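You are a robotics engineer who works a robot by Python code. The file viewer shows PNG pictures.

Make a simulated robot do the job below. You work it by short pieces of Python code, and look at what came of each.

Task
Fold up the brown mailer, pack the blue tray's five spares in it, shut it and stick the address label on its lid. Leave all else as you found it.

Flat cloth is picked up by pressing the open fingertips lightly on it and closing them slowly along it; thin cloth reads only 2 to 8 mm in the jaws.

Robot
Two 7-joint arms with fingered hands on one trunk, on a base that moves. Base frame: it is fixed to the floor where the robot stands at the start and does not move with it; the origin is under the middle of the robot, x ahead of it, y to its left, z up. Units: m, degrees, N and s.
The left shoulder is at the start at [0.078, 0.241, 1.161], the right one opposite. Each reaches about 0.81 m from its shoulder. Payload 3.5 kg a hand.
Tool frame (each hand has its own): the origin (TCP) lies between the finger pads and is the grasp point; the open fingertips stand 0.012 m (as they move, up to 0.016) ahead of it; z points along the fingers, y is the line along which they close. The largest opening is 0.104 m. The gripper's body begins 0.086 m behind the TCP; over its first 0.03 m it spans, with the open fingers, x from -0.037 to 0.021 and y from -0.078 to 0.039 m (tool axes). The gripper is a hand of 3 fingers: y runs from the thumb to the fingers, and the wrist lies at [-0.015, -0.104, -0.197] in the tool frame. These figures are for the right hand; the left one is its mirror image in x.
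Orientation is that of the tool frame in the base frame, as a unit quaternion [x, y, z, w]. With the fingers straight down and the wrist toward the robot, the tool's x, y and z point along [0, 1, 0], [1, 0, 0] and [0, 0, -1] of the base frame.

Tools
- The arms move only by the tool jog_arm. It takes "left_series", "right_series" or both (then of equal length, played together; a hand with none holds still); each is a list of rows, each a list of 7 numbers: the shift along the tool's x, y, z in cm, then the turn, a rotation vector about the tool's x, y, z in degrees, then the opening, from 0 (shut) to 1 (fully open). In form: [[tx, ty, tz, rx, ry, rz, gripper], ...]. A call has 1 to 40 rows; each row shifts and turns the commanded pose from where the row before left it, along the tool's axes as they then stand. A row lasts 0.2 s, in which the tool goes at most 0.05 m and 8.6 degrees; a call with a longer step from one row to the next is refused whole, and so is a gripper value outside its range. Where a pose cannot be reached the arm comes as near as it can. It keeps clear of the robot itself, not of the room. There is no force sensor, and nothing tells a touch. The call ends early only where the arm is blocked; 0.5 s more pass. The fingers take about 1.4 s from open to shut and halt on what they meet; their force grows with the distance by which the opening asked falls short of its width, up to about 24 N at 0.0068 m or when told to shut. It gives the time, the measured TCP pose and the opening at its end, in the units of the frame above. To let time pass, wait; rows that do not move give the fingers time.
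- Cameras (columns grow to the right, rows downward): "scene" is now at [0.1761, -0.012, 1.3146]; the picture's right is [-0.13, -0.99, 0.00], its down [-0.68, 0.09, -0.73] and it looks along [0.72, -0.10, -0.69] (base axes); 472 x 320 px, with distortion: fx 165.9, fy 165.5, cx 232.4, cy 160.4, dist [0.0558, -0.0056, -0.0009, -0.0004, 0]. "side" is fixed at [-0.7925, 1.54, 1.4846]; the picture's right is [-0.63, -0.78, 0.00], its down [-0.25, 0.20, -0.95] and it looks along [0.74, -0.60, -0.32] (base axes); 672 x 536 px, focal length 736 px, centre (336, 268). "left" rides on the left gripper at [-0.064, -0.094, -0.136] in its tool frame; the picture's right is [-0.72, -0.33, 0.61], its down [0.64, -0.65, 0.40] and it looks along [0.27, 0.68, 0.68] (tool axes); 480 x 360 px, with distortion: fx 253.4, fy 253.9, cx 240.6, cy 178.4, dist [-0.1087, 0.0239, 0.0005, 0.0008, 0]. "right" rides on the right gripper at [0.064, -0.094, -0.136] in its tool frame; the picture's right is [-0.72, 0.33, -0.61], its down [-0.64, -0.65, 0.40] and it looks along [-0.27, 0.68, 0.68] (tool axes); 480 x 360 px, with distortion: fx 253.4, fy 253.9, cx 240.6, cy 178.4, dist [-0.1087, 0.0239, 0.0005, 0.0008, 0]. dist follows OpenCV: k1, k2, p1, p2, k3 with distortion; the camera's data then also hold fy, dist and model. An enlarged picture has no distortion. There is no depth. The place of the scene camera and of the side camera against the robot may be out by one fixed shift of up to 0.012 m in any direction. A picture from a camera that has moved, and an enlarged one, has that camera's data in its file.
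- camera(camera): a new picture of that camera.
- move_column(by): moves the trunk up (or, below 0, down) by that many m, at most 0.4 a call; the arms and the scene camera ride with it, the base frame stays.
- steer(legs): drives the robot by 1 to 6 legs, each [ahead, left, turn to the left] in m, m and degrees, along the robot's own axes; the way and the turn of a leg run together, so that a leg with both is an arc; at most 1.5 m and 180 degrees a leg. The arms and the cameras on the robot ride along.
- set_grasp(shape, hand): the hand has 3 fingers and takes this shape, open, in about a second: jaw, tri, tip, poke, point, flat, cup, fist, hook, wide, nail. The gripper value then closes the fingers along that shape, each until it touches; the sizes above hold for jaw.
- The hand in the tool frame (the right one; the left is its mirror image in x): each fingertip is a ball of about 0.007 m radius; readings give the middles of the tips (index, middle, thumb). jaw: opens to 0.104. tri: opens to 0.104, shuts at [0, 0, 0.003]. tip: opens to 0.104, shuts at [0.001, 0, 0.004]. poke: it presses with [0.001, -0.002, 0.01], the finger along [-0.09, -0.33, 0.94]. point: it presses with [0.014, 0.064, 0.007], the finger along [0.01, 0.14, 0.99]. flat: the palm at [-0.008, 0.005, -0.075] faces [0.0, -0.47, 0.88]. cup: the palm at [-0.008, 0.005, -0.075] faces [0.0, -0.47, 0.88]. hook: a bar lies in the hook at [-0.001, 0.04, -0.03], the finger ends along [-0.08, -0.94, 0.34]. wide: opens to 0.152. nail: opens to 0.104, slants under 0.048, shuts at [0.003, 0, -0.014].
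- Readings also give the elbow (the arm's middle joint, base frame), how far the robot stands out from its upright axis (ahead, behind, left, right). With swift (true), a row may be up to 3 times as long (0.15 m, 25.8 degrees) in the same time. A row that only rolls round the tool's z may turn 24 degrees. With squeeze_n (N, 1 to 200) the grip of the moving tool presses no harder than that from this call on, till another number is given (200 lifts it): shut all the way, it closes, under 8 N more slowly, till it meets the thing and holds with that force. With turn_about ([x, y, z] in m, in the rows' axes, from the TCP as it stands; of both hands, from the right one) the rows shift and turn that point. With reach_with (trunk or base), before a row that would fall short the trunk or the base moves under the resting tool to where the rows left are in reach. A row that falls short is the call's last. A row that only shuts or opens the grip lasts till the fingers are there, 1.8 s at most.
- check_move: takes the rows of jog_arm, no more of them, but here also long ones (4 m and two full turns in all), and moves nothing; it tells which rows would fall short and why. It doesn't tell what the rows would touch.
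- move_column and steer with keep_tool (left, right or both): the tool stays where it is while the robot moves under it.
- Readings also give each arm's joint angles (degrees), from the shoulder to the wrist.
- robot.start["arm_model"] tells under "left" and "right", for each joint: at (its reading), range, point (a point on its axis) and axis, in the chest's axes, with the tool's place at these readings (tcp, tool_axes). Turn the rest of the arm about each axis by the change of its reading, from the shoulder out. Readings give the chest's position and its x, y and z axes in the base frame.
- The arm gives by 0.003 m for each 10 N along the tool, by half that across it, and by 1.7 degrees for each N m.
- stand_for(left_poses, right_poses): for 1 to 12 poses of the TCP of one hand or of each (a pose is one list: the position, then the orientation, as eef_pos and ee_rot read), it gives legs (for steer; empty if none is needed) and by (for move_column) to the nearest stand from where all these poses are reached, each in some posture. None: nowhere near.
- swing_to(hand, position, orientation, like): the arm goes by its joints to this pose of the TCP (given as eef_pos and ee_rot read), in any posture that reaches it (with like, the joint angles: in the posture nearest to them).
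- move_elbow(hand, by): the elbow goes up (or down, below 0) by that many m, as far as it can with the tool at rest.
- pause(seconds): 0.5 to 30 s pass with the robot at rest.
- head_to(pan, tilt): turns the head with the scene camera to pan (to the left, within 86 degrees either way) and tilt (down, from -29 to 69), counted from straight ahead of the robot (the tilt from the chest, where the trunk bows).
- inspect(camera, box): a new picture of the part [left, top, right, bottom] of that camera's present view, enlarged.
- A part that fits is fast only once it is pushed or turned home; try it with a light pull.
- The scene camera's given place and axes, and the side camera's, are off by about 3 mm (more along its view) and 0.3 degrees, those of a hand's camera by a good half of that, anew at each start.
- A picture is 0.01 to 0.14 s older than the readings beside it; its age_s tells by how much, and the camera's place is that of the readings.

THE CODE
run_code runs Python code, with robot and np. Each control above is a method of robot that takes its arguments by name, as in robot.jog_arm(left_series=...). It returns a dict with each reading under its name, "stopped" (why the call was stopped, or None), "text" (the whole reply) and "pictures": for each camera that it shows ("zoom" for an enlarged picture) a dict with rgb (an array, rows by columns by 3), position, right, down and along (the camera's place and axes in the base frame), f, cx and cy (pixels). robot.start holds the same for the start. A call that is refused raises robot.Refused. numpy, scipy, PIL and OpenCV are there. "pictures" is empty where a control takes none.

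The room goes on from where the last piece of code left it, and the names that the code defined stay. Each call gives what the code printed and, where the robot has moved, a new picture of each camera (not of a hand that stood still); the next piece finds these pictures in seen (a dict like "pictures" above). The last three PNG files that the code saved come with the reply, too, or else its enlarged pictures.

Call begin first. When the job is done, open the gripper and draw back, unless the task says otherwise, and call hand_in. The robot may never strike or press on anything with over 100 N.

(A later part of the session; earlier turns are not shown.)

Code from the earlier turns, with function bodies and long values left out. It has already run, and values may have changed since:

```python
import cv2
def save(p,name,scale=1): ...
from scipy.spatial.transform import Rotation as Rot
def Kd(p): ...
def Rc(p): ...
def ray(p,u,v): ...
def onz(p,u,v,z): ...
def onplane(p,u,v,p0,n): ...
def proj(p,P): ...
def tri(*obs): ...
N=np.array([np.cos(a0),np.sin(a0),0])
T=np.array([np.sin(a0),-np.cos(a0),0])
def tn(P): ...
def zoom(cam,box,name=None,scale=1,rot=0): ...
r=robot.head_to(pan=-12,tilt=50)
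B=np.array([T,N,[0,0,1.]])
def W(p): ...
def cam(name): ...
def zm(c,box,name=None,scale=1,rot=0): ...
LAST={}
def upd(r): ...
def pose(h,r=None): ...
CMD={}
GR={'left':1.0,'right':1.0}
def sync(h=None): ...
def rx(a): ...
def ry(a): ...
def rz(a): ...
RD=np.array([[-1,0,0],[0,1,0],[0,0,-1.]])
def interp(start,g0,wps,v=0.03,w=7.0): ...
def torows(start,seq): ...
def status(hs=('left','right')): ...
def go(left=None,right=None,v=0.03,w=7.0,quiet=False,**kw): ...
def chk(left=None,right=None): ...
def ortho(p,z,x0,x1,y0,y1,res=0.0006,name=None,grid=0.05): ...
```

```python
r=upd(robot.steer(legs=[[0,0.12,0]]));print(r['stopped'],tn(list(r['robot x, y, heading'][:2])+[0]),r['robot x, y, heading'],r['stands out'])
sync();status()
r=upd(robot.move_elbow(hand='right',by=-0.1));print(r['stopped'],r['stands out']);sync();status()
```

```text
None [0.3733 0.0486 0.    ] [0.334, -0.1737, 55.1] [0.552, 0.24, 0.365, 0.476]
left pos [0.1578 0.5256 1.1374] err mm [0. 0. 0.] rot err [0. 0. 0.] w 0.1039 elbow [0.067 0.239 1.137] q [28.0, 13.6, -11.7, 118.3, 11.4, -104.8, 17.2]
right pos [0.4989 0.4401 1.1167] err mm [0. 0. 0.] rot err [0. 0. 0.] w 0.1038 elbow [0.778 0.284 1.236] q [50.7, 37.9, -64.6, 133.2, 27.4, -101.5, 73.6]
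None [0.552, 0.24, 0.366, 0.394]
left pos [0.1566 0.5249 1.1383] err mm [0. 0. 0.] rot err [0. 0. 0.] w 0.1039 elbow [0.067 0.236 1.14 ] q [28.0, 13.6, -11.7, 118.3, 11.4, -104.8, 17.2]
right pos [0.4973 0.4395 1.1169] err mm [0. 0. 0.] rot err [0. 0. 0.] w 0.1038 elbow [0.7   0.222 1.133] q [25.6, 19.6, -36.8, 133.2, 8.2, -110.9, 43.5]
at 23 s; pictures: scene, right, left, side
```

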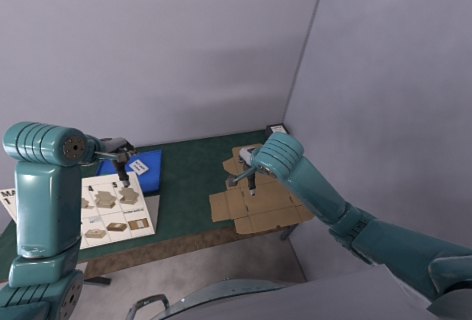

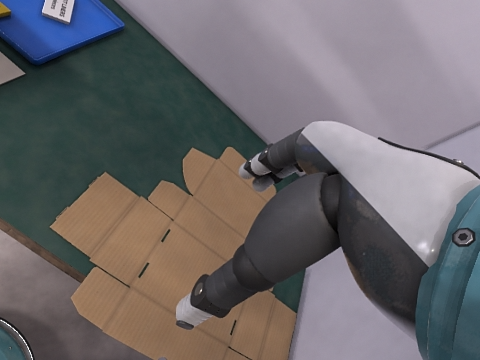

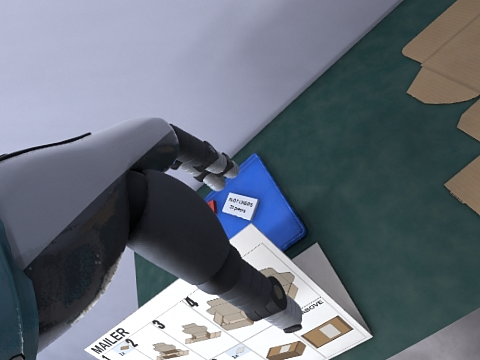

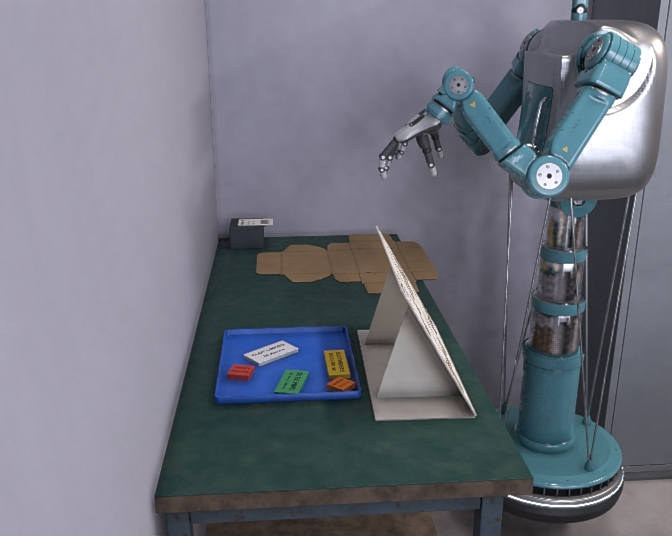

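```python
PA=cam('right');PAs=cam('scene')
chk(right=[([0.70,0.50,1.12],RD)])
go(right=[([0.70,0.50,1.12],RD)])
PB=cam('right');PBs=cam('scene')
ortho(PB,0.772,0.33,0.96,0.33,0.95,name='z1.png')
ortho(PA,0.772,0.33,0.96,0.33,0.95,name='z2.png')
```

```text
3 rows: every row is in reach
right fingertips at the last pose, as now bent (base frame): [[0.89, 0.06, 1.117], [0.904, 0.052, 1.116], [0.828, -0.039, 1.118]]
right pos [0.7024 0.5015 1.1204] err mm [2.4 1.5 0.4] rot err [ 0.1  0.1 -0.1] w 0.1038 elbow [0.816 0.173 1.183] q [17.1, 42.3, -5.5, 120.0, 35.9, -88.7, 23.8]
at 25 s; pictures: scene, right, side, z1.png, z2.png
```

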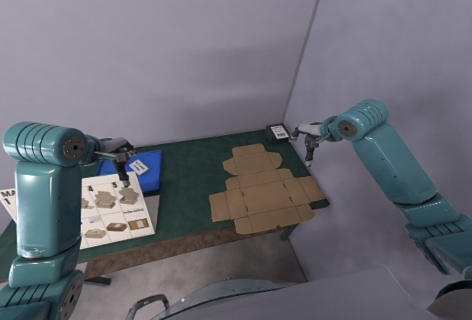

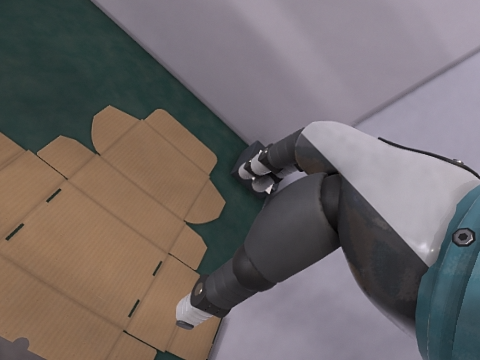

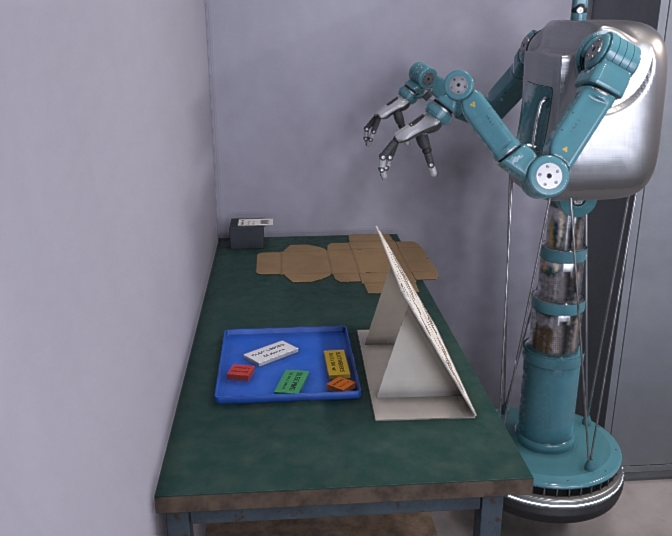

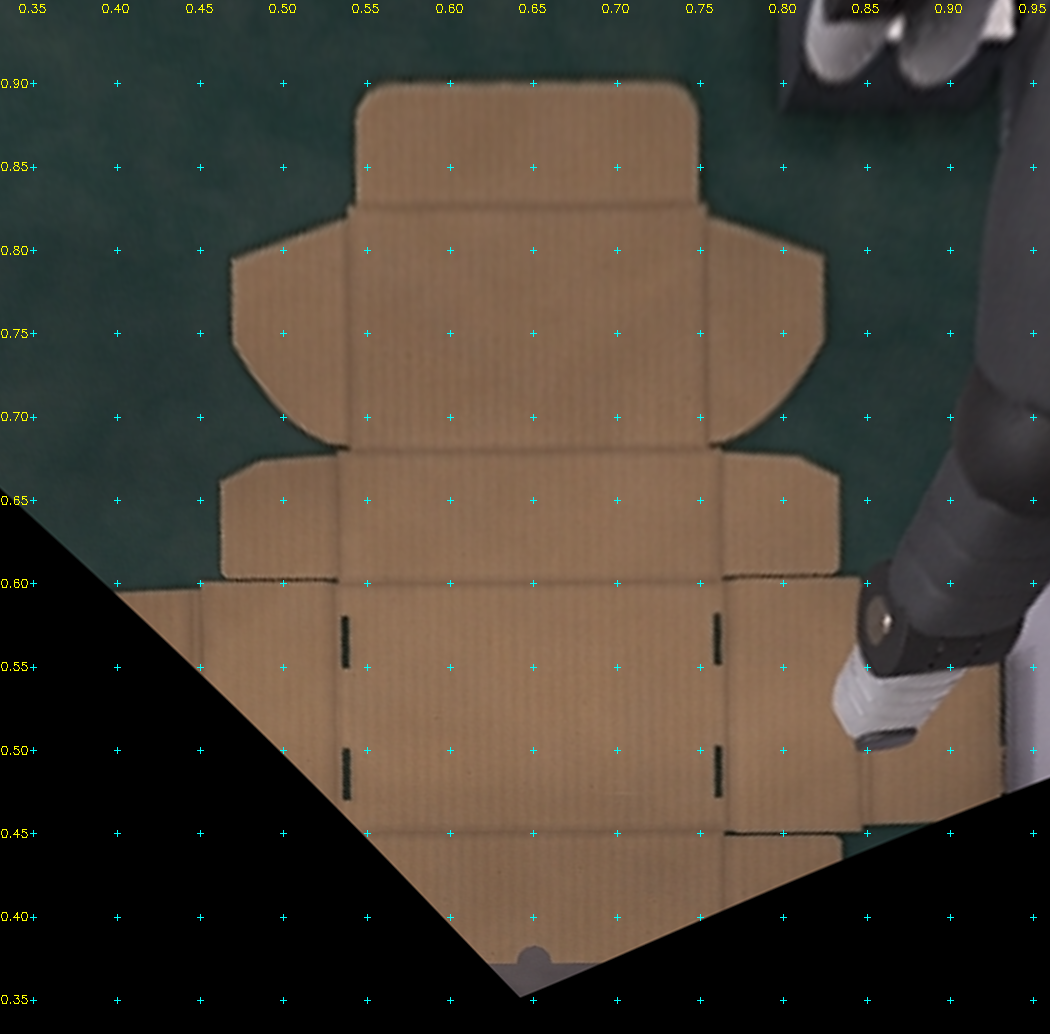

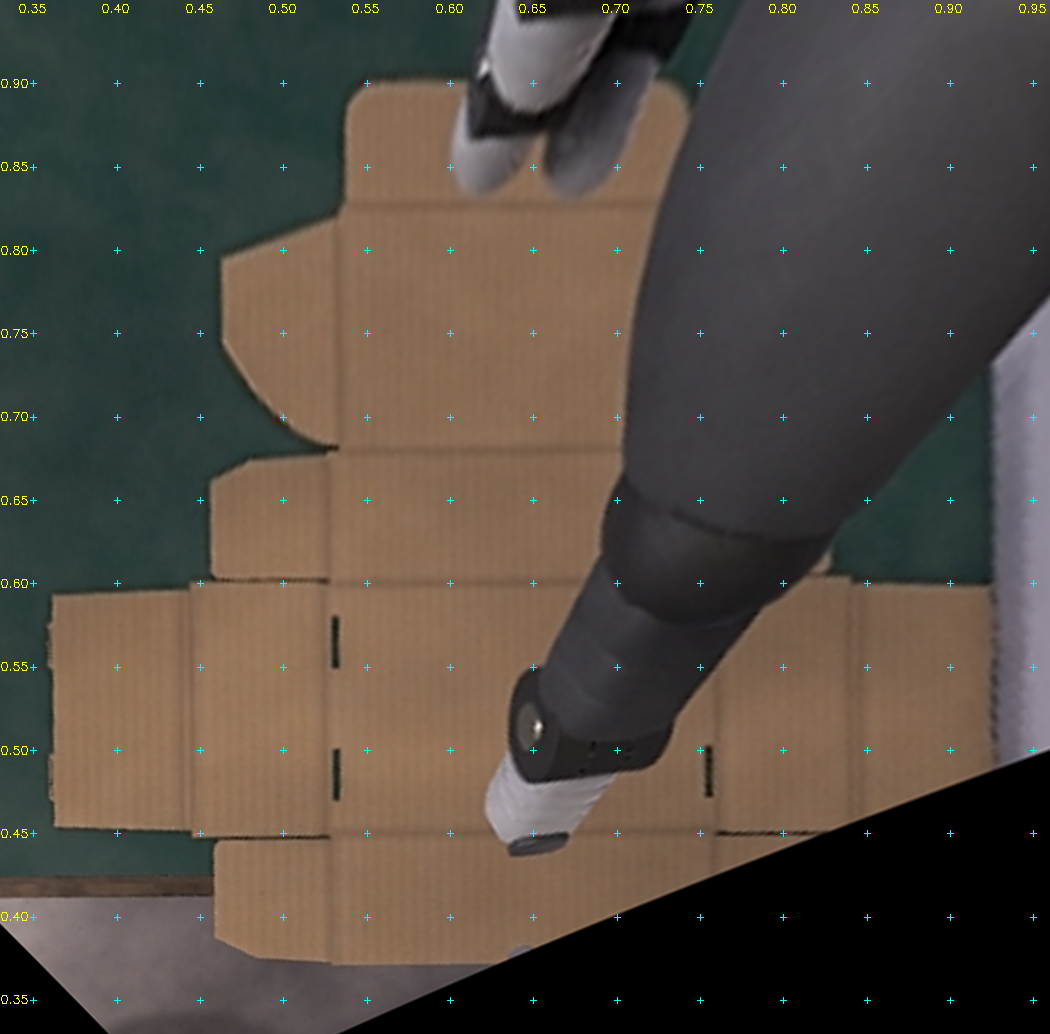

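```python
def inv_ortho(p,x,y,z): return tuple(proj(p,[x,y,z])[0])
for (xa,ya),(xb,yb) in [((0.5315,0.565),(0.5375,0.565)),((0.532,0.485),(0.538,0.4855)),((0.7555,0.4875),(0.761,0.4875)),((0.463,0.795),(0.469,0.795))]:
    print(tri((PA,*inv_ortho(PA,xa,ya,0.772)),(PB,*inv_ortho(PB,xb,yb,0.772))))
def planeview(p,O,ex,ey,a0,a1,b0,b1,res=0.0006,grid=0.02,lab=True):
    xs=np.arange(a0,a1,res);ys=np.arange(b1,b0,-res)
    X,Y=np.meshgrid(xs,ys);P=np.array(O)+X.reshape(-1,1)*np.array(ex)+Y.reshape(-1,1)*np.array(ey)
    c=(P-p['position'])@Rc(p);K,d=Kd(p)
    x=c[:,0]/c[:,2];y=c[:,1]/c[:,2];r2=x*x+y*y
    k=1+d[0]*r2+d[1]*r2*r2
    xd=x*k+2*d[2]*x*y+d[3]*(r2+2*x*x);yd=y*k+d[2]*(r2+2*y*y)+2*d[3]*x*y
    u=(K[0,0]*xd+K[0,2]);v=(K[1,1]*yd+K[1,2]);u[c[:,2]<=0]=-10
    im=np.ascontiguousarray(cv2.remap(p['rgb'],u.reshape(X.shape).astype(np.float32),v.reshape(X.shape).astype(np.float32),cv2.INTER_CUBIC))
    if grid:
        gxs=np.arange(np.ceil(a0/grid)*grid,a1,grid);gys=np.arange(np.ceil(b0/grid)*grid,b1,grid)
        for gx in gxs:
            for gy in gys: cv2.drawMarker(im,(int(round((gx-a0)/res)),int(round((b1-gy)/res))),(0,255,255),cv2.MARKER_CROSS,5,1)
            if lab: cv2.putText(im,'%d'%round(gx*100),(int((gx-a0)/res)-8,12),0,0.35,(255,255,0),1)
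        if lab:
            for gy in gys: cv2.putText(im,'%d'%round(gy*100),(0,int((b1-gy)/res)+4),0,0.35,(255,255,0),1)
    return im
def zat(c,P,rad,name=None,scale=1,pc=None):
    pc=pc or cam(c); uv=proj(pc,P)[0]; dist=np.dot(np.array(P)-pc['position'],pc['along'])
    H,Wd=pc['rgb'].shape[:2]; s=rad*pc['f']/dist; sx=s*Wd/H
    box=[max(0,uv[0]-sx),max(0,uv[1]-s),min(Wd,uv[0]+sx),min(H,uv[1]+s)]
    return zm(c,box,name,scale)
SIDE=cam('side')
def handview(lbl):
    p,R=pose('left');z=zat('side',p+[0,-0.02,0.08],0.15,pc=SIDE)
    im=planeview(z,p,[0,1,0],[0,0,1],-0.15,0.13,-0.03,0.21)
    cv2.putText(im,lbl,(250,35),0,0.7,(255,255,255),2); print(lbl,LAST['left_width'],LAST['left_fingertips']); return im
ims=[handview('jaw open')]
go(left=[(None,None,0.4)],quiet=True);ims.append(handview('jaw .4'))
go(left=[(None,None,0.0)],quiet=True);ims.append(handview('jaw shut'))
for sh in ['poke','point','flat','hook','wide','nail']:
    upd(robot.set_grasp(shape=sh,hand='left'));GR['left']=1.0;ims.append(handview(sh))
go(left=[(None,None,0.3)],quiet=True);ims.append(handview('nail .3'))
go(left=[(None,None,0.0)],quiet=True);ims.append(handview('nail shut'))
upd(robot.set_grasp(shape='jaw',hand='left'));GR['left']=1.0;ims.append(handview('jaw'))
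save(np.vstack([np.hstack(ims[0:3]),np.hstack(ims[3:6])]),'z1.png')
save(np.vstack([np.hstack(ims[6:9]),np.hstack(ims[9:12])]),'z2.png')
```

```text
(array([0.5344, 0.5702, 0.7586]), [0.0008, 0.0008])
(array([0.5349, 0.4883, 0.7583]), [0.0006, 0.0006])
(array([0.7638, 0.4903, 0.7598]), [0.0008, 0.0008])
(array([0.4639, 0.8067, 0.7585]), [0.0007, 0.0007])
jaw open 0.1039 [[-0.0063, 0.0579, 0.0024], [0.0097, 0.0594, 0.0046], [-0.0007, -0.0589, 0.0016]]
jaw .4 0.0408 [[-0.0057, 0.0247, 0.0031], [0.0113, 0.0272, 0.0034], [-0.0003, -0.0255, 0.0021]]
jaw shut 0.0001 [[-0.0061, 0.005, 0.0039], [0.0107, 0.003, 0.0028], [-0.0001, -0.0055, 0.003]]
poke 0.0001 [[-0.0022, 0.004, 0.0034], [0.0092, -0.0036, -0.0425], [-0.0112, 0.0017, -0.0375]]
point 0.0001 [[-0.0138, 0.0674, -0.0016], [0.0091, -0.0078, -0.0516], [-0.0185, 0.0326, -0.027]]
flat 0.0961 [[-0.0118, 0.0947, -0.0231], [0.0106, 0.1019, -0.0155], [-0.0425, 0.0556, -0.0473]]
hook 0.0402 [[-0.0079, 0.0337, -0.0166], [0.0105, 0.0411, -0.0091], [-0.0479, 0.0505, -0.0428]]
wide 0.1272 [[-0.0072, 0.0824, -0.0137], [0.0102, 0.0804, -0.0123], [-0.0068, -0.0753, -0.0079]]
nail 0.0932 [[-0.0005, 0.0602, 0.0024], [0.0096, -0.0023, -0.0443], [-0.0015, -0.061, 0.0015]]
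nail .3 0.0315 [[-0.0026, 0.023, -0.0139], [0.0093, -0.0047, -0.0467], [-0.0019, -0.0241, -0.0144]]
nail shut 0.0 [[-0.0044, 0.005, -0.0131], [0.0093, -0.0047, -0.0467], [-0.0013, -0.0072, -0.0144]]
jaw 0.0933 [[-0.0041, 0.0518, 0.0058], [0.0121, 0.0501, 0.0039], [-0.0006, -0.0554, 0.0031]]
at 42 s; pictures: scene, left, side, z1.png, z2.png
```

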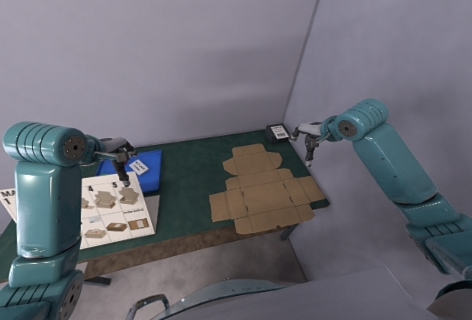

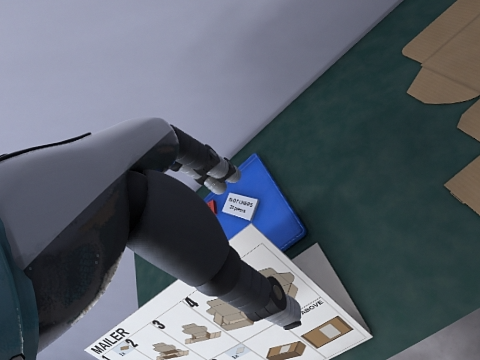

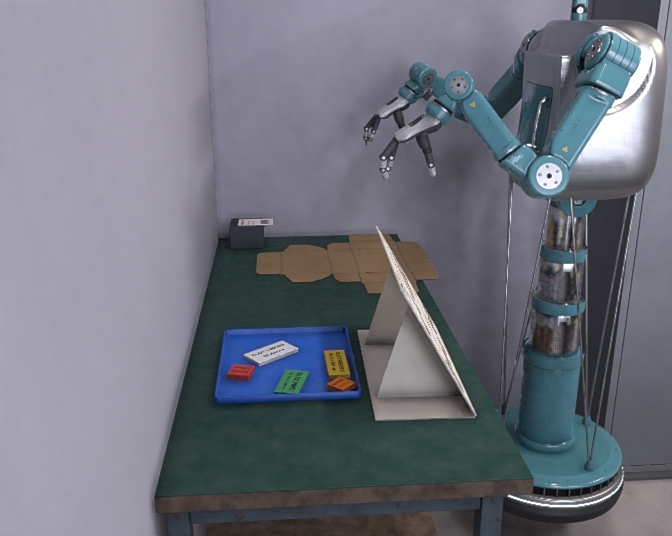

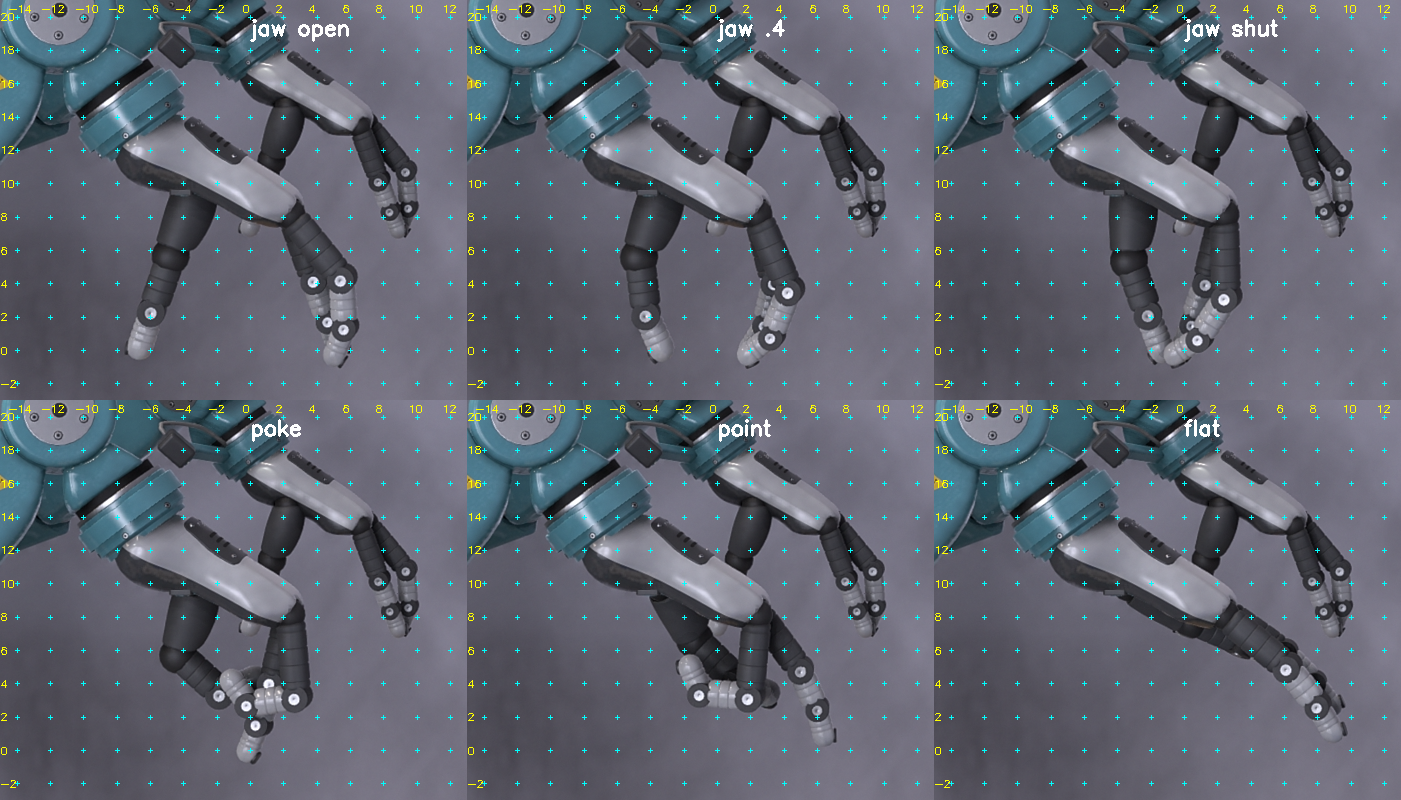

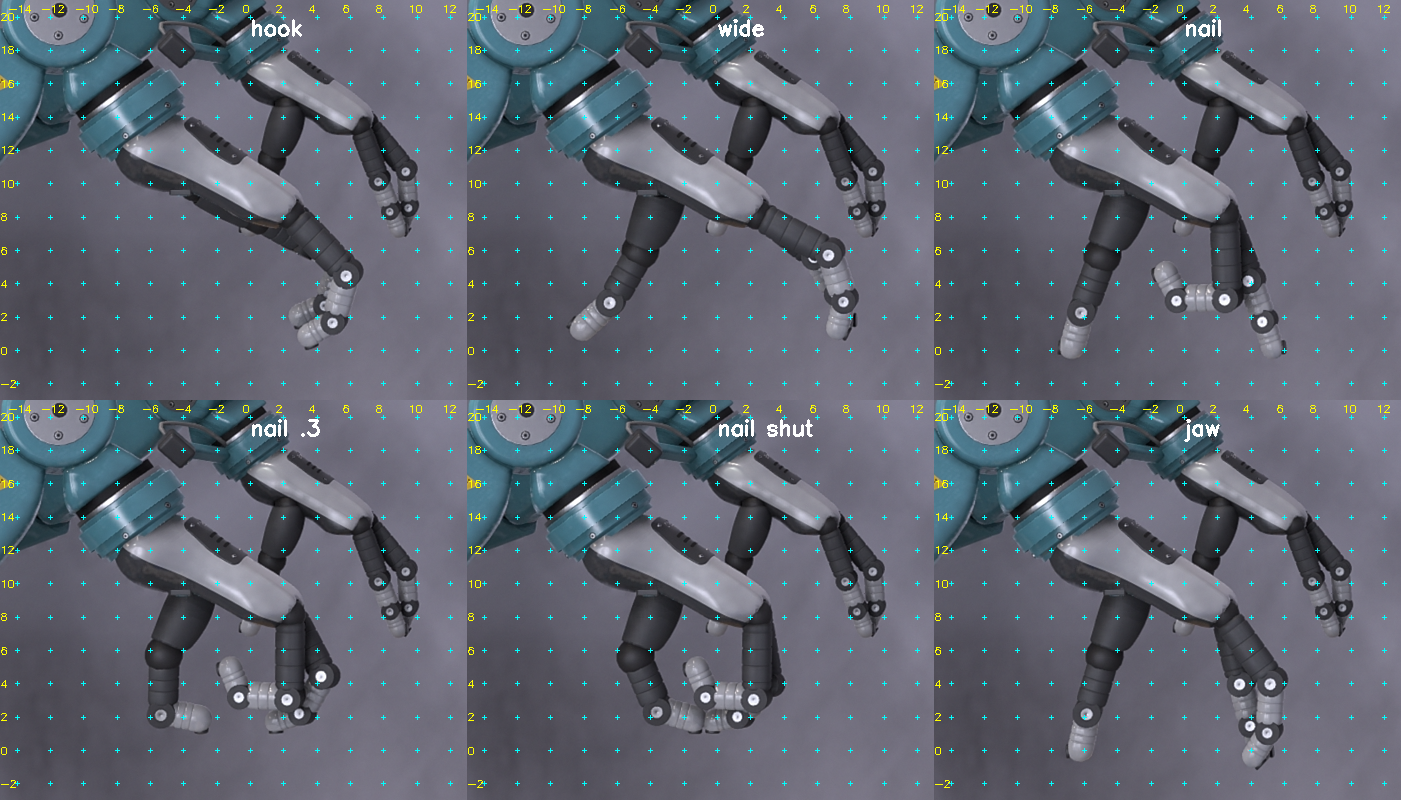

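```python
sync()
go(left=[([0.27,0.54,1.14],RD)])
upd(robot.steer(legs=[[0.05,0,0]]));print(LAST['stopped'],tn(list(LAST['robot x, y, heading'][:2])+[0]),LAST['robot x, y, heading'])
upd(robot.move_column(by=-0.10));print(LAST['stopped'],tn(LAST['chest position']),LAST['chest axes']);sync();status()
chk(right=[([0.65,0.53,0.95],RD),([0.65,0.53,0.77],RD),([0.47,0.53,0.77],RD)])
go(right=[([0.65,0.535,0.95],RD),([0.65,0.535,0.80],RD)])
PC=cam('right')
ortho(PC,0.7585,0.45,0.85,0.45,0.85,res=0.0005,name='z1.png')
```

```text
left pos [0.2718 0.5422 1.1375] err mm [ 1.8  2.2 -2.5] rot err [-0.2  0.2  0.2] w 0.0979 elbow [0.084 0.285 1.174] q [40.4, 12.0, -36.5, 109.3, 11.0, -103.6, 39.4]
None [0.372  0.0988 0.    ] [0.3616, -0.1318, 55.3]
None [0.373  0.1258 1.2931] [[0.5671, 0.8208, -0.0681], [-0.8227, 0.5684, -0.0002], [0.0385, 0.0562, 0.9977]]
left pos [0.2708 0.592  1.0378] err mm [0. 0. 0.] rot err [0. 0. 0.] w 0.0979 elbow [0.122 0.329 1.049] q [36.2, 4.6, -28.8, 113.0, 2.0, -106.7, 29.7]
right pos [0.7014 0.5514 1.0215] err mm [0. 0. 0.] rot err [0. 0. 0.] w 0.1038 elbow [0.829 0.224 1.092] q [16.8, 46.6, -5.9, 123.6, 37.8, -87.1, 27.8]
8 rows: every row is in reach
right fingertips at the last pose, as now bent (base frame): [[0.717, 0.216, 0.765], [0.732, 0.207, 0.764], [0.655, 0.116, 0.766]]
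right pos [0.6502 0.5335 0.7989] err mm [ 0.2 -1.5 -1.1] rot err [-0.1 -0.   0.1] w 0.1039 elbow [0.763 0.171 1.026] q [2.9, 32.0, -20.6, 101.5, 12.3, -55.0, 29.2]
at 48 s; pictures: scene, right, left, side, z1.png
```

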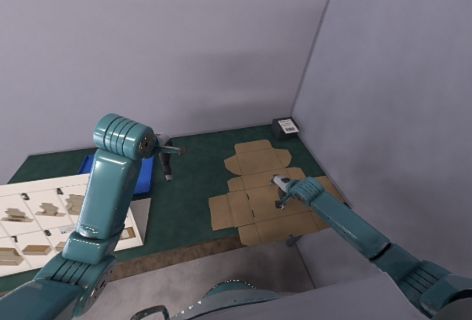

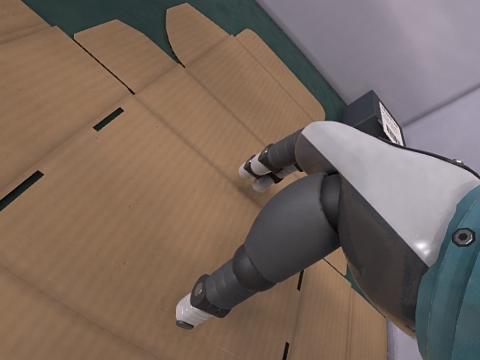

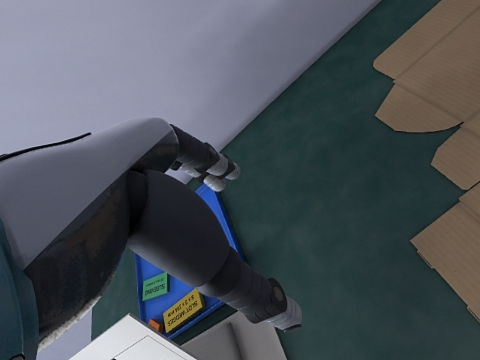

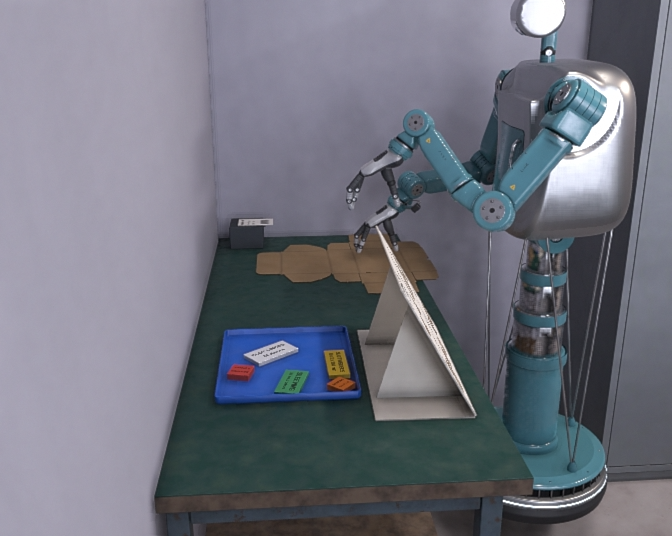

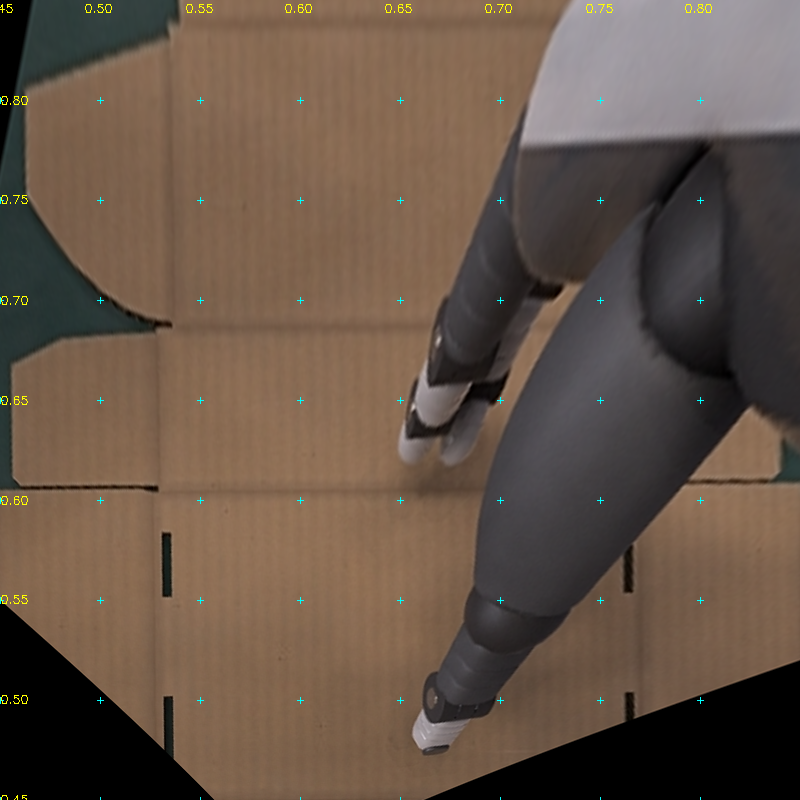

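```python
go(right=[([0.65,0.535,0.776],RD)],quiet=True)
for z in np.arange(0.774,0.7635,-0.0015):
    go(right=[([0.65,0.535,z],RD)],quiet=True)
    p,R=pose('right');print(round(z,4),np.round((p-CMD['right'][0])*1000,1),np.round(np.degrees(Rot.from_matrix(R@RD.T).as_rotvec()),2),LAST['right_fingertips'],LAST['right_joint angles'])
```

```text
0.774 [0.6 0.1 0.5] [ 0.36 -0.01  0.1 ] [[0.0067, 0.0577, 0.0035], [-0.0118, 0.0579, 0.0039], [-0.0007, -0.0598, 0.0021]] [3.0, 30.3, -21.3, 96.3, 10.7, -50.1, 28.8]
0.7725 [0.5 0.5 1.7] [ 0.4  -0.12  0.1 ] [[0.0067, 0.0577, 0.0035], [-0.0118, 0.0579, 0.0039], [-0.0007, -0.0598, 0.0021]] [2.9, 30.2, -21.3, 96.1, 10.4, -49.8, 28.9]
0.771 [0.8 0.7 2.4] [ 1.01 -0.16 -0.01] [[0.0067, 0.0577, 0.0035], [-0.0118, 0.0579, 0.0039], [-0.0007, -0.0598, 0.0021]] [2.7, 30.0, -21.2, 96.1, 9.9, -49.4, 29.1]
0.7695 [1.  0.7 4. ] [ 1.26 -0.2  -0.12] [[0.0067, 0.0577, 0.0035], [-0.0118, 0.0579, 0.0039], [-0.0007, -0.0598, 0.0021]] [2.5, 29.9, -21.1, 96.1, 9.5, -49.1, 29.2]
0.768 [1.6 0.8 6.1] [ 1.48 -0.13 -0.12] [[0.0067, 0.0577, 0.0035], [-0.0118, 0.0579, 0.0039], [0.0008, -0.0602, 0.0016]] [2.5, 29.7, -21.0, 95.9, 9.2, -48.7, 29.3]
0.7665 [1.2 0.5 7.1] [ 1.41 -0.28 -0.12] [[0.0067, 0.0577, 0.0035], [-0.0107, 0.0603, 0.0039], [0.0002, -0.0598, 0.0006]] [2.5, 29.7, -21.1, 95.8, 9.2, -48.7, 29.2]
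0.765 [0.7 0.9 7.3] [ 1.77 -0.28 -0.01] [[0.0067, 0.0577, 0.0035], [-0.0107, 0.0603, 0.0039], [0.0002, -0.0598, 0.0006]] [2.4, 29.7, -21.1, 95.7, 9.1, -48.2, 29.2]
0.7635 [-0.2  2.  10.5] [ 2.1  -0.18 -0.01] [[0.0067, 0.0577, 0.0035], [-0.0109, 0.0585, 0.0041], [-0.0005, -0.0606, 0.0006]] [2.4, 29.6, -21.0, 95.5, 8.8, -47.8, 29.3]
at 54 s; pictures: scene, right, side
```

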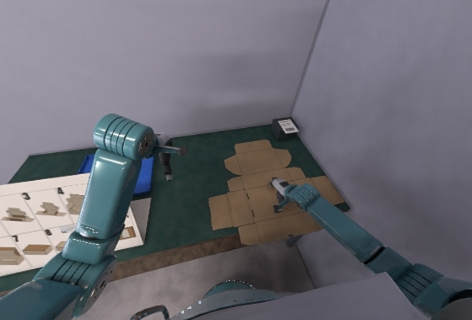

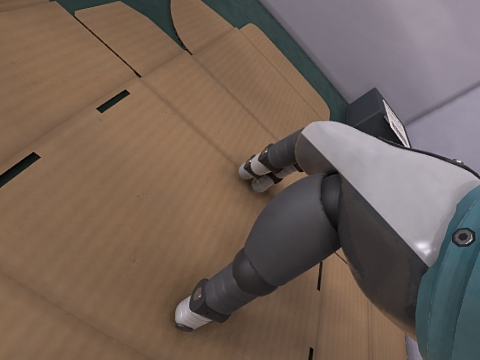

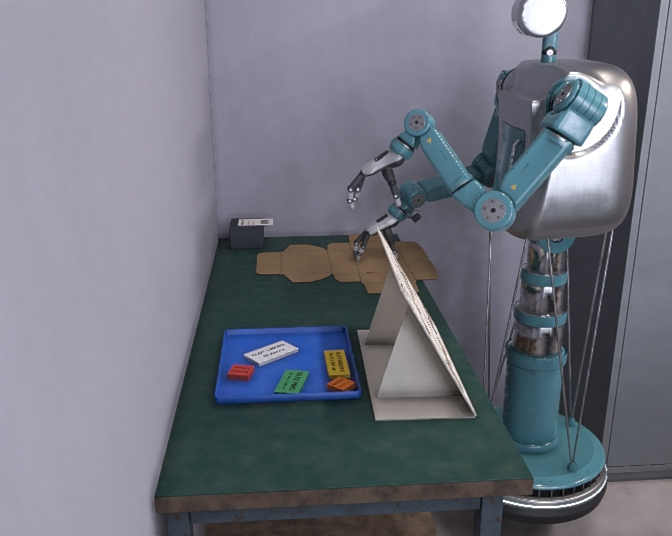

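```python
ZC=0.762
go(right=[([0.65,0.535,0.770],RD)],quiet=True)
go(right=[([0.60,0.535,0.770],RD)],v=0.01)
PC=cam('scene')
z=zat('scene',[0.6,0.62,0.76],0.33,pc=PC)
ortho(z,ZC,0.25,0.96,0.33,0.95,res=0.0008,name='z1.png')
```

```text
right pos [0.6025 0.537  0.7732] err mm [2.5 2.  3.2] rot err [ 0.7 -0.3 -0.4] w 0.0941 elbow [0.721 0.175 1.008] q [4.0, 23.2, -23.5, 96.5, 2.4, -53.7, 31.3]
at 56 s; pictures: scene, right, side, z1.png
```

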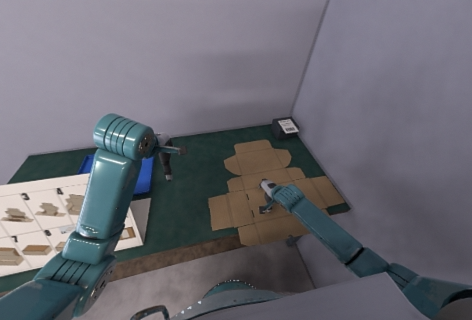

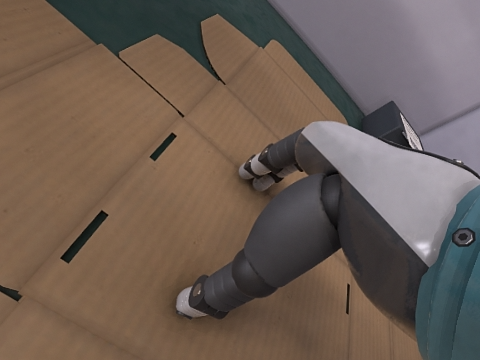

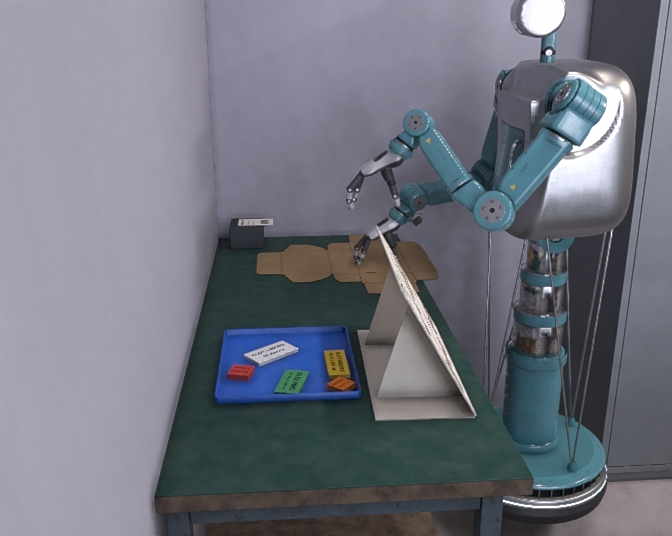

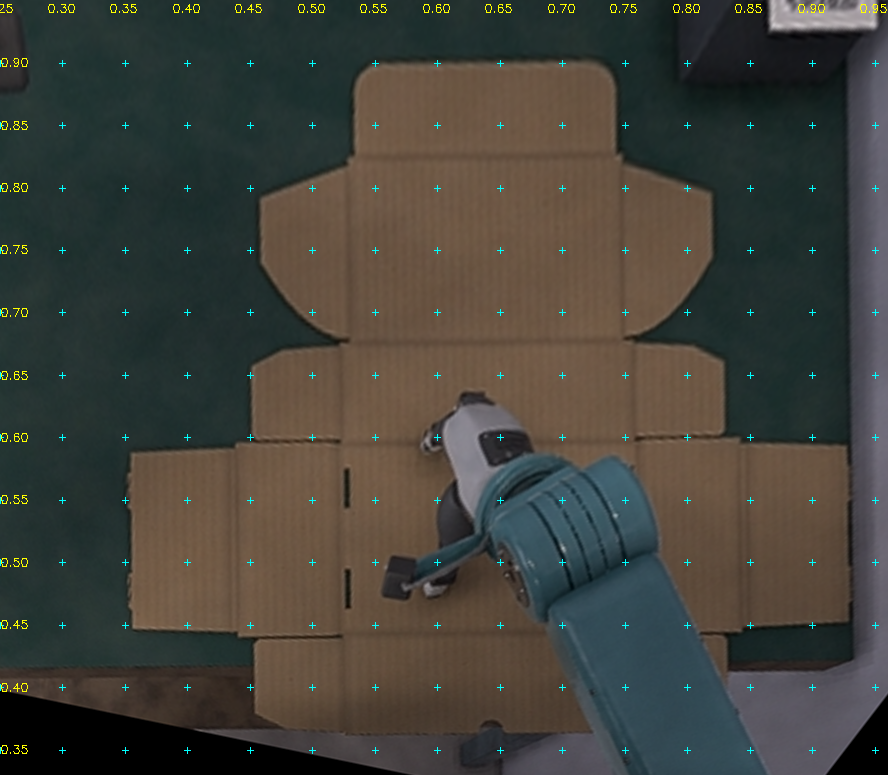

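```python
go(right=[([0.60,0.535,0.80],RD),([0.71,0.50,0.90],RD,0.5)],quiet=True)
def tipat(P,R,off): return np.array(P,float)-R@np.array(off,float)
Cf=np.array([0.71,0.450,0.761])
def uf(th): return np.array([0,-np.cos(np.radians(th)),np.sin(np.radians(th))])
def mf(th): return np.array([0,np.sin(np.radians(th)),np.cos(np.radians(th))])
TH5=[0,-0.0315,0.002]
R50=rx(50)@RD
wps=[(tipat([0.71,0.335,0.84],R50,TH5),R50),(tipat([0.71,0.335,0.738],R50,TH5),R50),(tipat([0.71,0.384,0.738],R50,TH5),R50)]
arc=[]
for th in range(0,111,10):
    R=rx(min(50,90-th))@RD
    arc.append((tipat(Cf+0.066*uf(th)-0.009*mf(th),R,TH5),R))
chk(right=wps+arc)
RL=rz(-60)@RD
chk(left=[([0.40,0.55,0.95],RL),([0.57,0.54,0.85],RL),([0.57,0.54,0.77],RL)])
```

```text
18 rows: every row is in reach
right fingertips at the last pose, as now bent (base frame): [[0.878, 0.027, 0.801], [0.892, 0.018, 0.801], [0.845, -0.031, 0.826]]
8 rows: left hand would fall short: row 8 (row 8: the arm would meet the robot's body; short by 0.032 m and 0.0 degrees; the last pose is in reach with the trunk moved by -0.1 m; with reach_with the robot looks for a place from which the rows are in reach)
left fingertips at the last pose, as now bent (base frame): [[0.832, 0.106, 0.766], [0.835, 0.123, 0.765], [0.717, 0.122, 0.767]]
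at 60 s; pictures: scene, right, side
```

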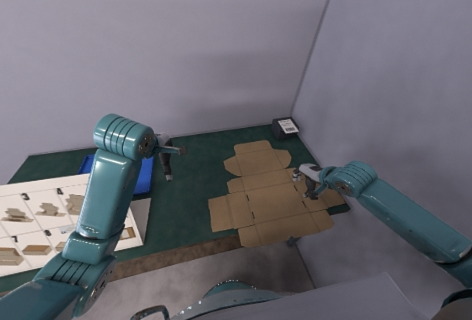

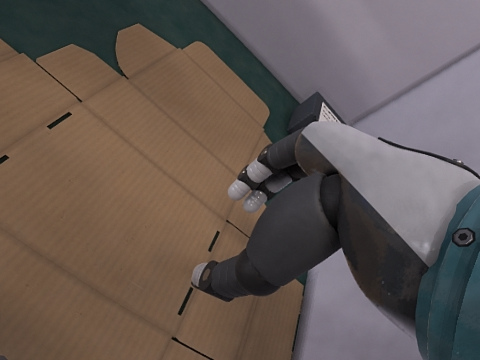

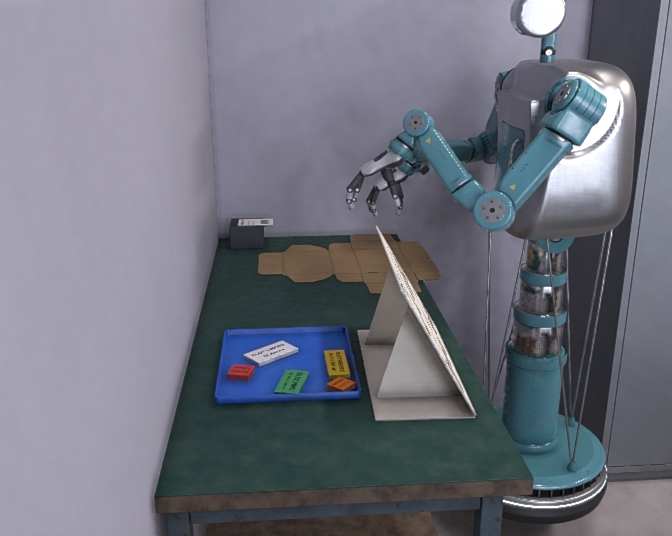

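```python
upd(robot.move_column(by=-0.07,keep_tool='both'));print(LAST['stopped'],tn(LAST['chest position']),LAST['chest axes']);status()
chk(left=[([0.40,0.55,0.95],RL),([0.56,0.54,0.85],RL),([0.56,0.54,0.77],RL)])
chk(right=wps+arc)
PD=cam('right');ortho(PD,ZC,0.45,0.85,0.40,0.80,res=0.0005,name='z1.png')
```

```text
None [0.3727 0.1425 1.2247] [[0.5648, 0.8175, -0.1129], [-0.8227, 0.5684, 0.0], [0.0642, 0.0929, 0.9936]]
left pos [0.269  0.5928 1.0381] err mm [-1.8  0.8  0.3] rot err [ 0.1  0.1 -0. ] w 0.0979 elbow [0.06  0.404 1.053] q [57.1, 16.8, -41.2, 117.8, 24.0, -115.3, 50.0]
right pos [0.7097 0.4999 0.8998] err mm [-0.3 -0.1 -0.2] rot err [-0.1  0.1  0.1] w 0.0513 elbow [0.856 0.156 1.041] q [-5.6, 53.3, 1.9, 132.4, 34.9, -73.9, 33.3]
8 rows: every row is in reach
left fingertips at the last pose, as now bent (base frame): [[0.823, 0.112, 0.766], [0.827, 0.128, 0.765], [0.708, 0.128, 0.767]]
18 rows: every row is in reach
right fingertips at the last pose, as now bent (base frame): [[0.877, 0.027, 0.801], [0.891, 0.017, 0.801], [0.847, -0.027, 0.825]]
at 63 s; pictures: scene, right, side, z1.png
```

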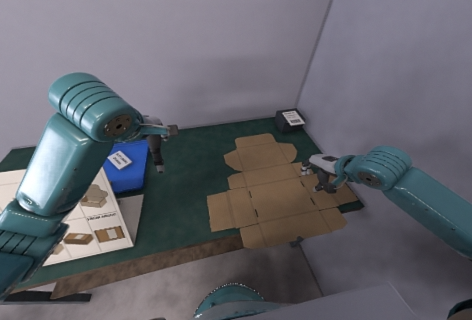

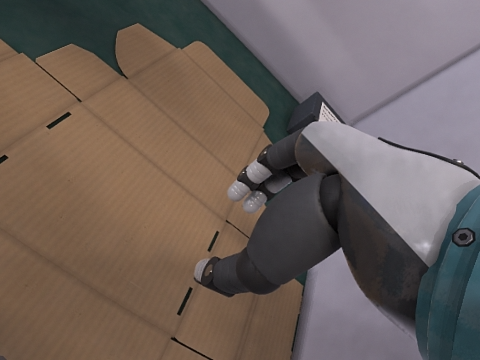

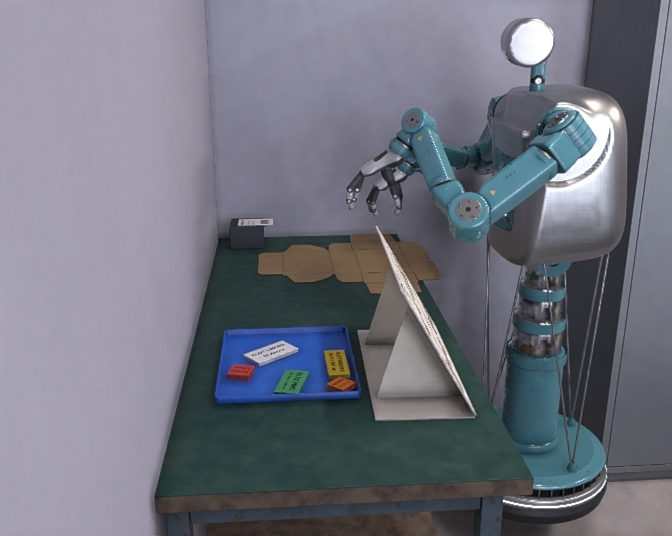

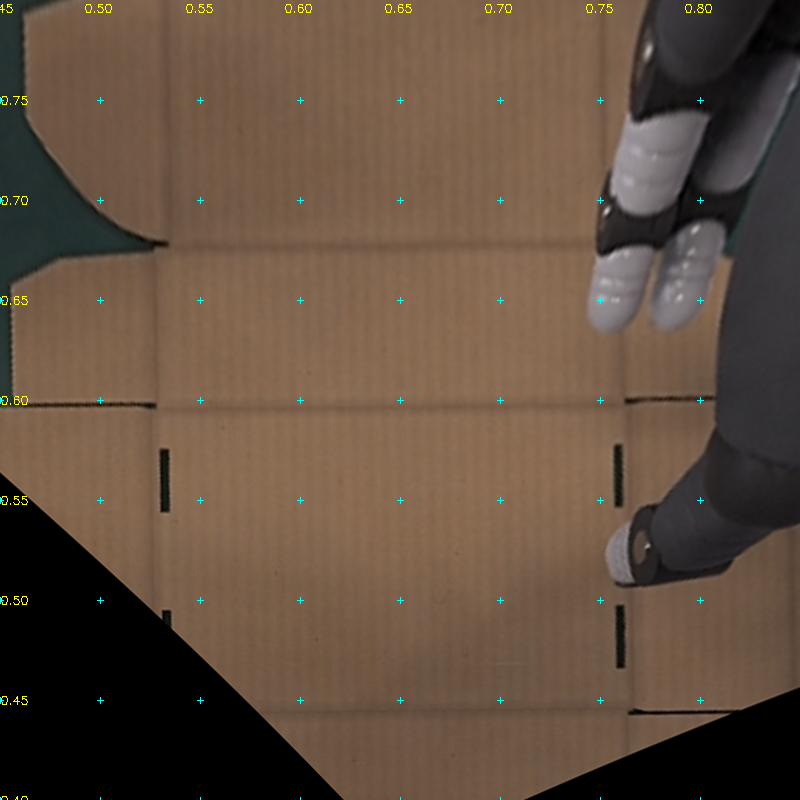

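```python
go(left=[([0.42,0.55,0.96],RL)])
upd(robot.steer(legs=[[0,0.04,0]],keep_tool='both'));print(LAST['stopped'],tn(list(LAST['robot x, y, heading'][:2])+[0]),LAST['robot x, y, heading']);status()
r=chk(left=[([0.545,0.53,0.85],RL),([0.545,0.53,0.77],RL)])
if 'every row' in r['text']:
    go(left=[([0.545,0.53,0.85],RL),([0.545,0.53,0.785],RL),([0.545,0.53,0.771],RL,None,0.005)])
```

```text
left pos [0.4207 0.5483 0.9585] err mm [ 0.7 -1.7 -1.5] rot err [-0.1  0.2 -0.2] w 0.0979 elbow [0.094 0.404 1.042] q [56.6, 11.9, -55.4, 104.3, 47.1, -81.8, 8.9]
None [0.3306 0.103  0.    ] [0.3301, -0.1047, 55.2]
left pos [0.4208 0.548  0.9589] err mm [ 0.8 -2.  -1.1] rot err [-0.2  0.2 -0. ] w 0.0979 elbow [0.088 0.408 1.046] q [58.2, 5.5, -57.6, 98.8, 44.2, -81.2, 10.6]
right pos [0.7099 0.5009 0.8989] err mm [-0.1  0.9 -1.1] rot err [-0.1  0.1  0.1] w 0.0513 elbow [0.826 0.138 1.055] q [-12.5, 56.1, 11.3, 128.6, 41.6, -68.4, 27.9]
4 rows: every row is in reach
left fingertips at the last pose, as now bent (base frame): [[0.805, 0.11, 0.765], [0.808, 0.127, 0.764], [0.69, 0.126, 0.766]]
left pos [0.5456 0.5281 0.7743] err mm [ 0.6 -1.9  3.3] rot err [ 0.3 -0.5 -0.1] w 0.0973 elbow [0.199 0.384 1.043] q [57.8, -15.2, -88.0, 53.8, 41.1, -41.8, 17.9]
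at 70 s; pictures: scene, left, side
```

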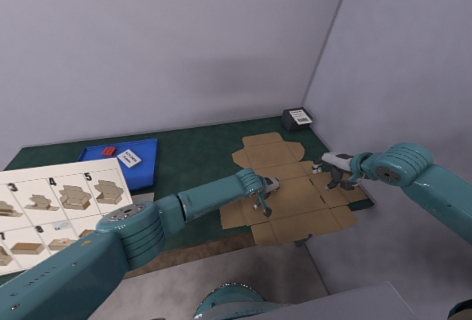

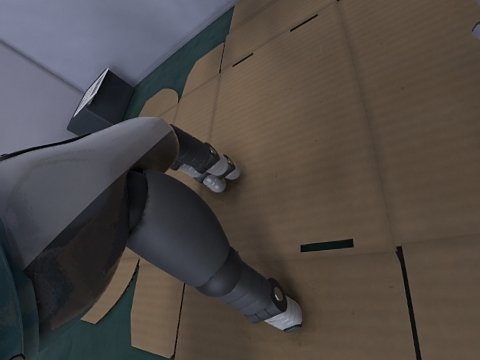

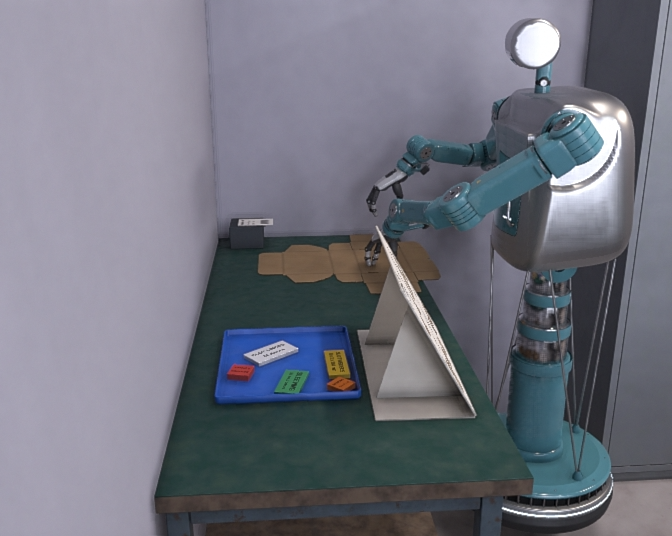

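```python
Cf=np.array([0.69,0.4445,0.761])
wps=[(tipat([0.69,0.33,0.86],R50,TH5),R50),(tipat([0.69,0.33,0.738],R50,TH5),R50),(tipat([0.69,0.378,0.738],R50,TH5),R50,None,0.015)]
arc=[]
for th in range(0,111,10):
    R=rx(min(50,90-th))@RD
    arc.append((tipat(Cf+0.066*uf(th)-0.009*mf(th),R,TH5),R))
r=chk(right=wps+arc)
if 'every row' in r['text']:
    go(right=wps[:1]); go(right=wps[1:])
    zat('side',[0.69,0.42,0.78],0.12,'z1.png',pc=SIDE)
```

```text
21 rows: every row is in reach
right fingertips at the last pose, as now bent (base frame): [[0.858, 0.033, 0.801], [0.872, 0.024, 0.801], [0.828, -0.021, 0.825]]
right pos [0.691  0.3497 0.8849] err mm [ 1.   0.9 -0.5] rot err [-0.3 -0.1 -0. ] w 0.0516 elbow [ 0.676 -0.093  1.096] q [-63.3, 18.2, 18.3, 125.2, 19.1, 27.9, 7.3]
right pos [0.6907 0.3963 0.7623] err mm [ 0.7 -0.4 -1.1] rot err [-0.3 -0.1 -0. ] w 0.0516 elbow [ 0.677 -0.02   1.002] q [-39.6, 19.4, 6.4, 95.6, 14.6, 35.7, 6.8]
at 76 s; pictures: scene, right, left, side, z1.png
```

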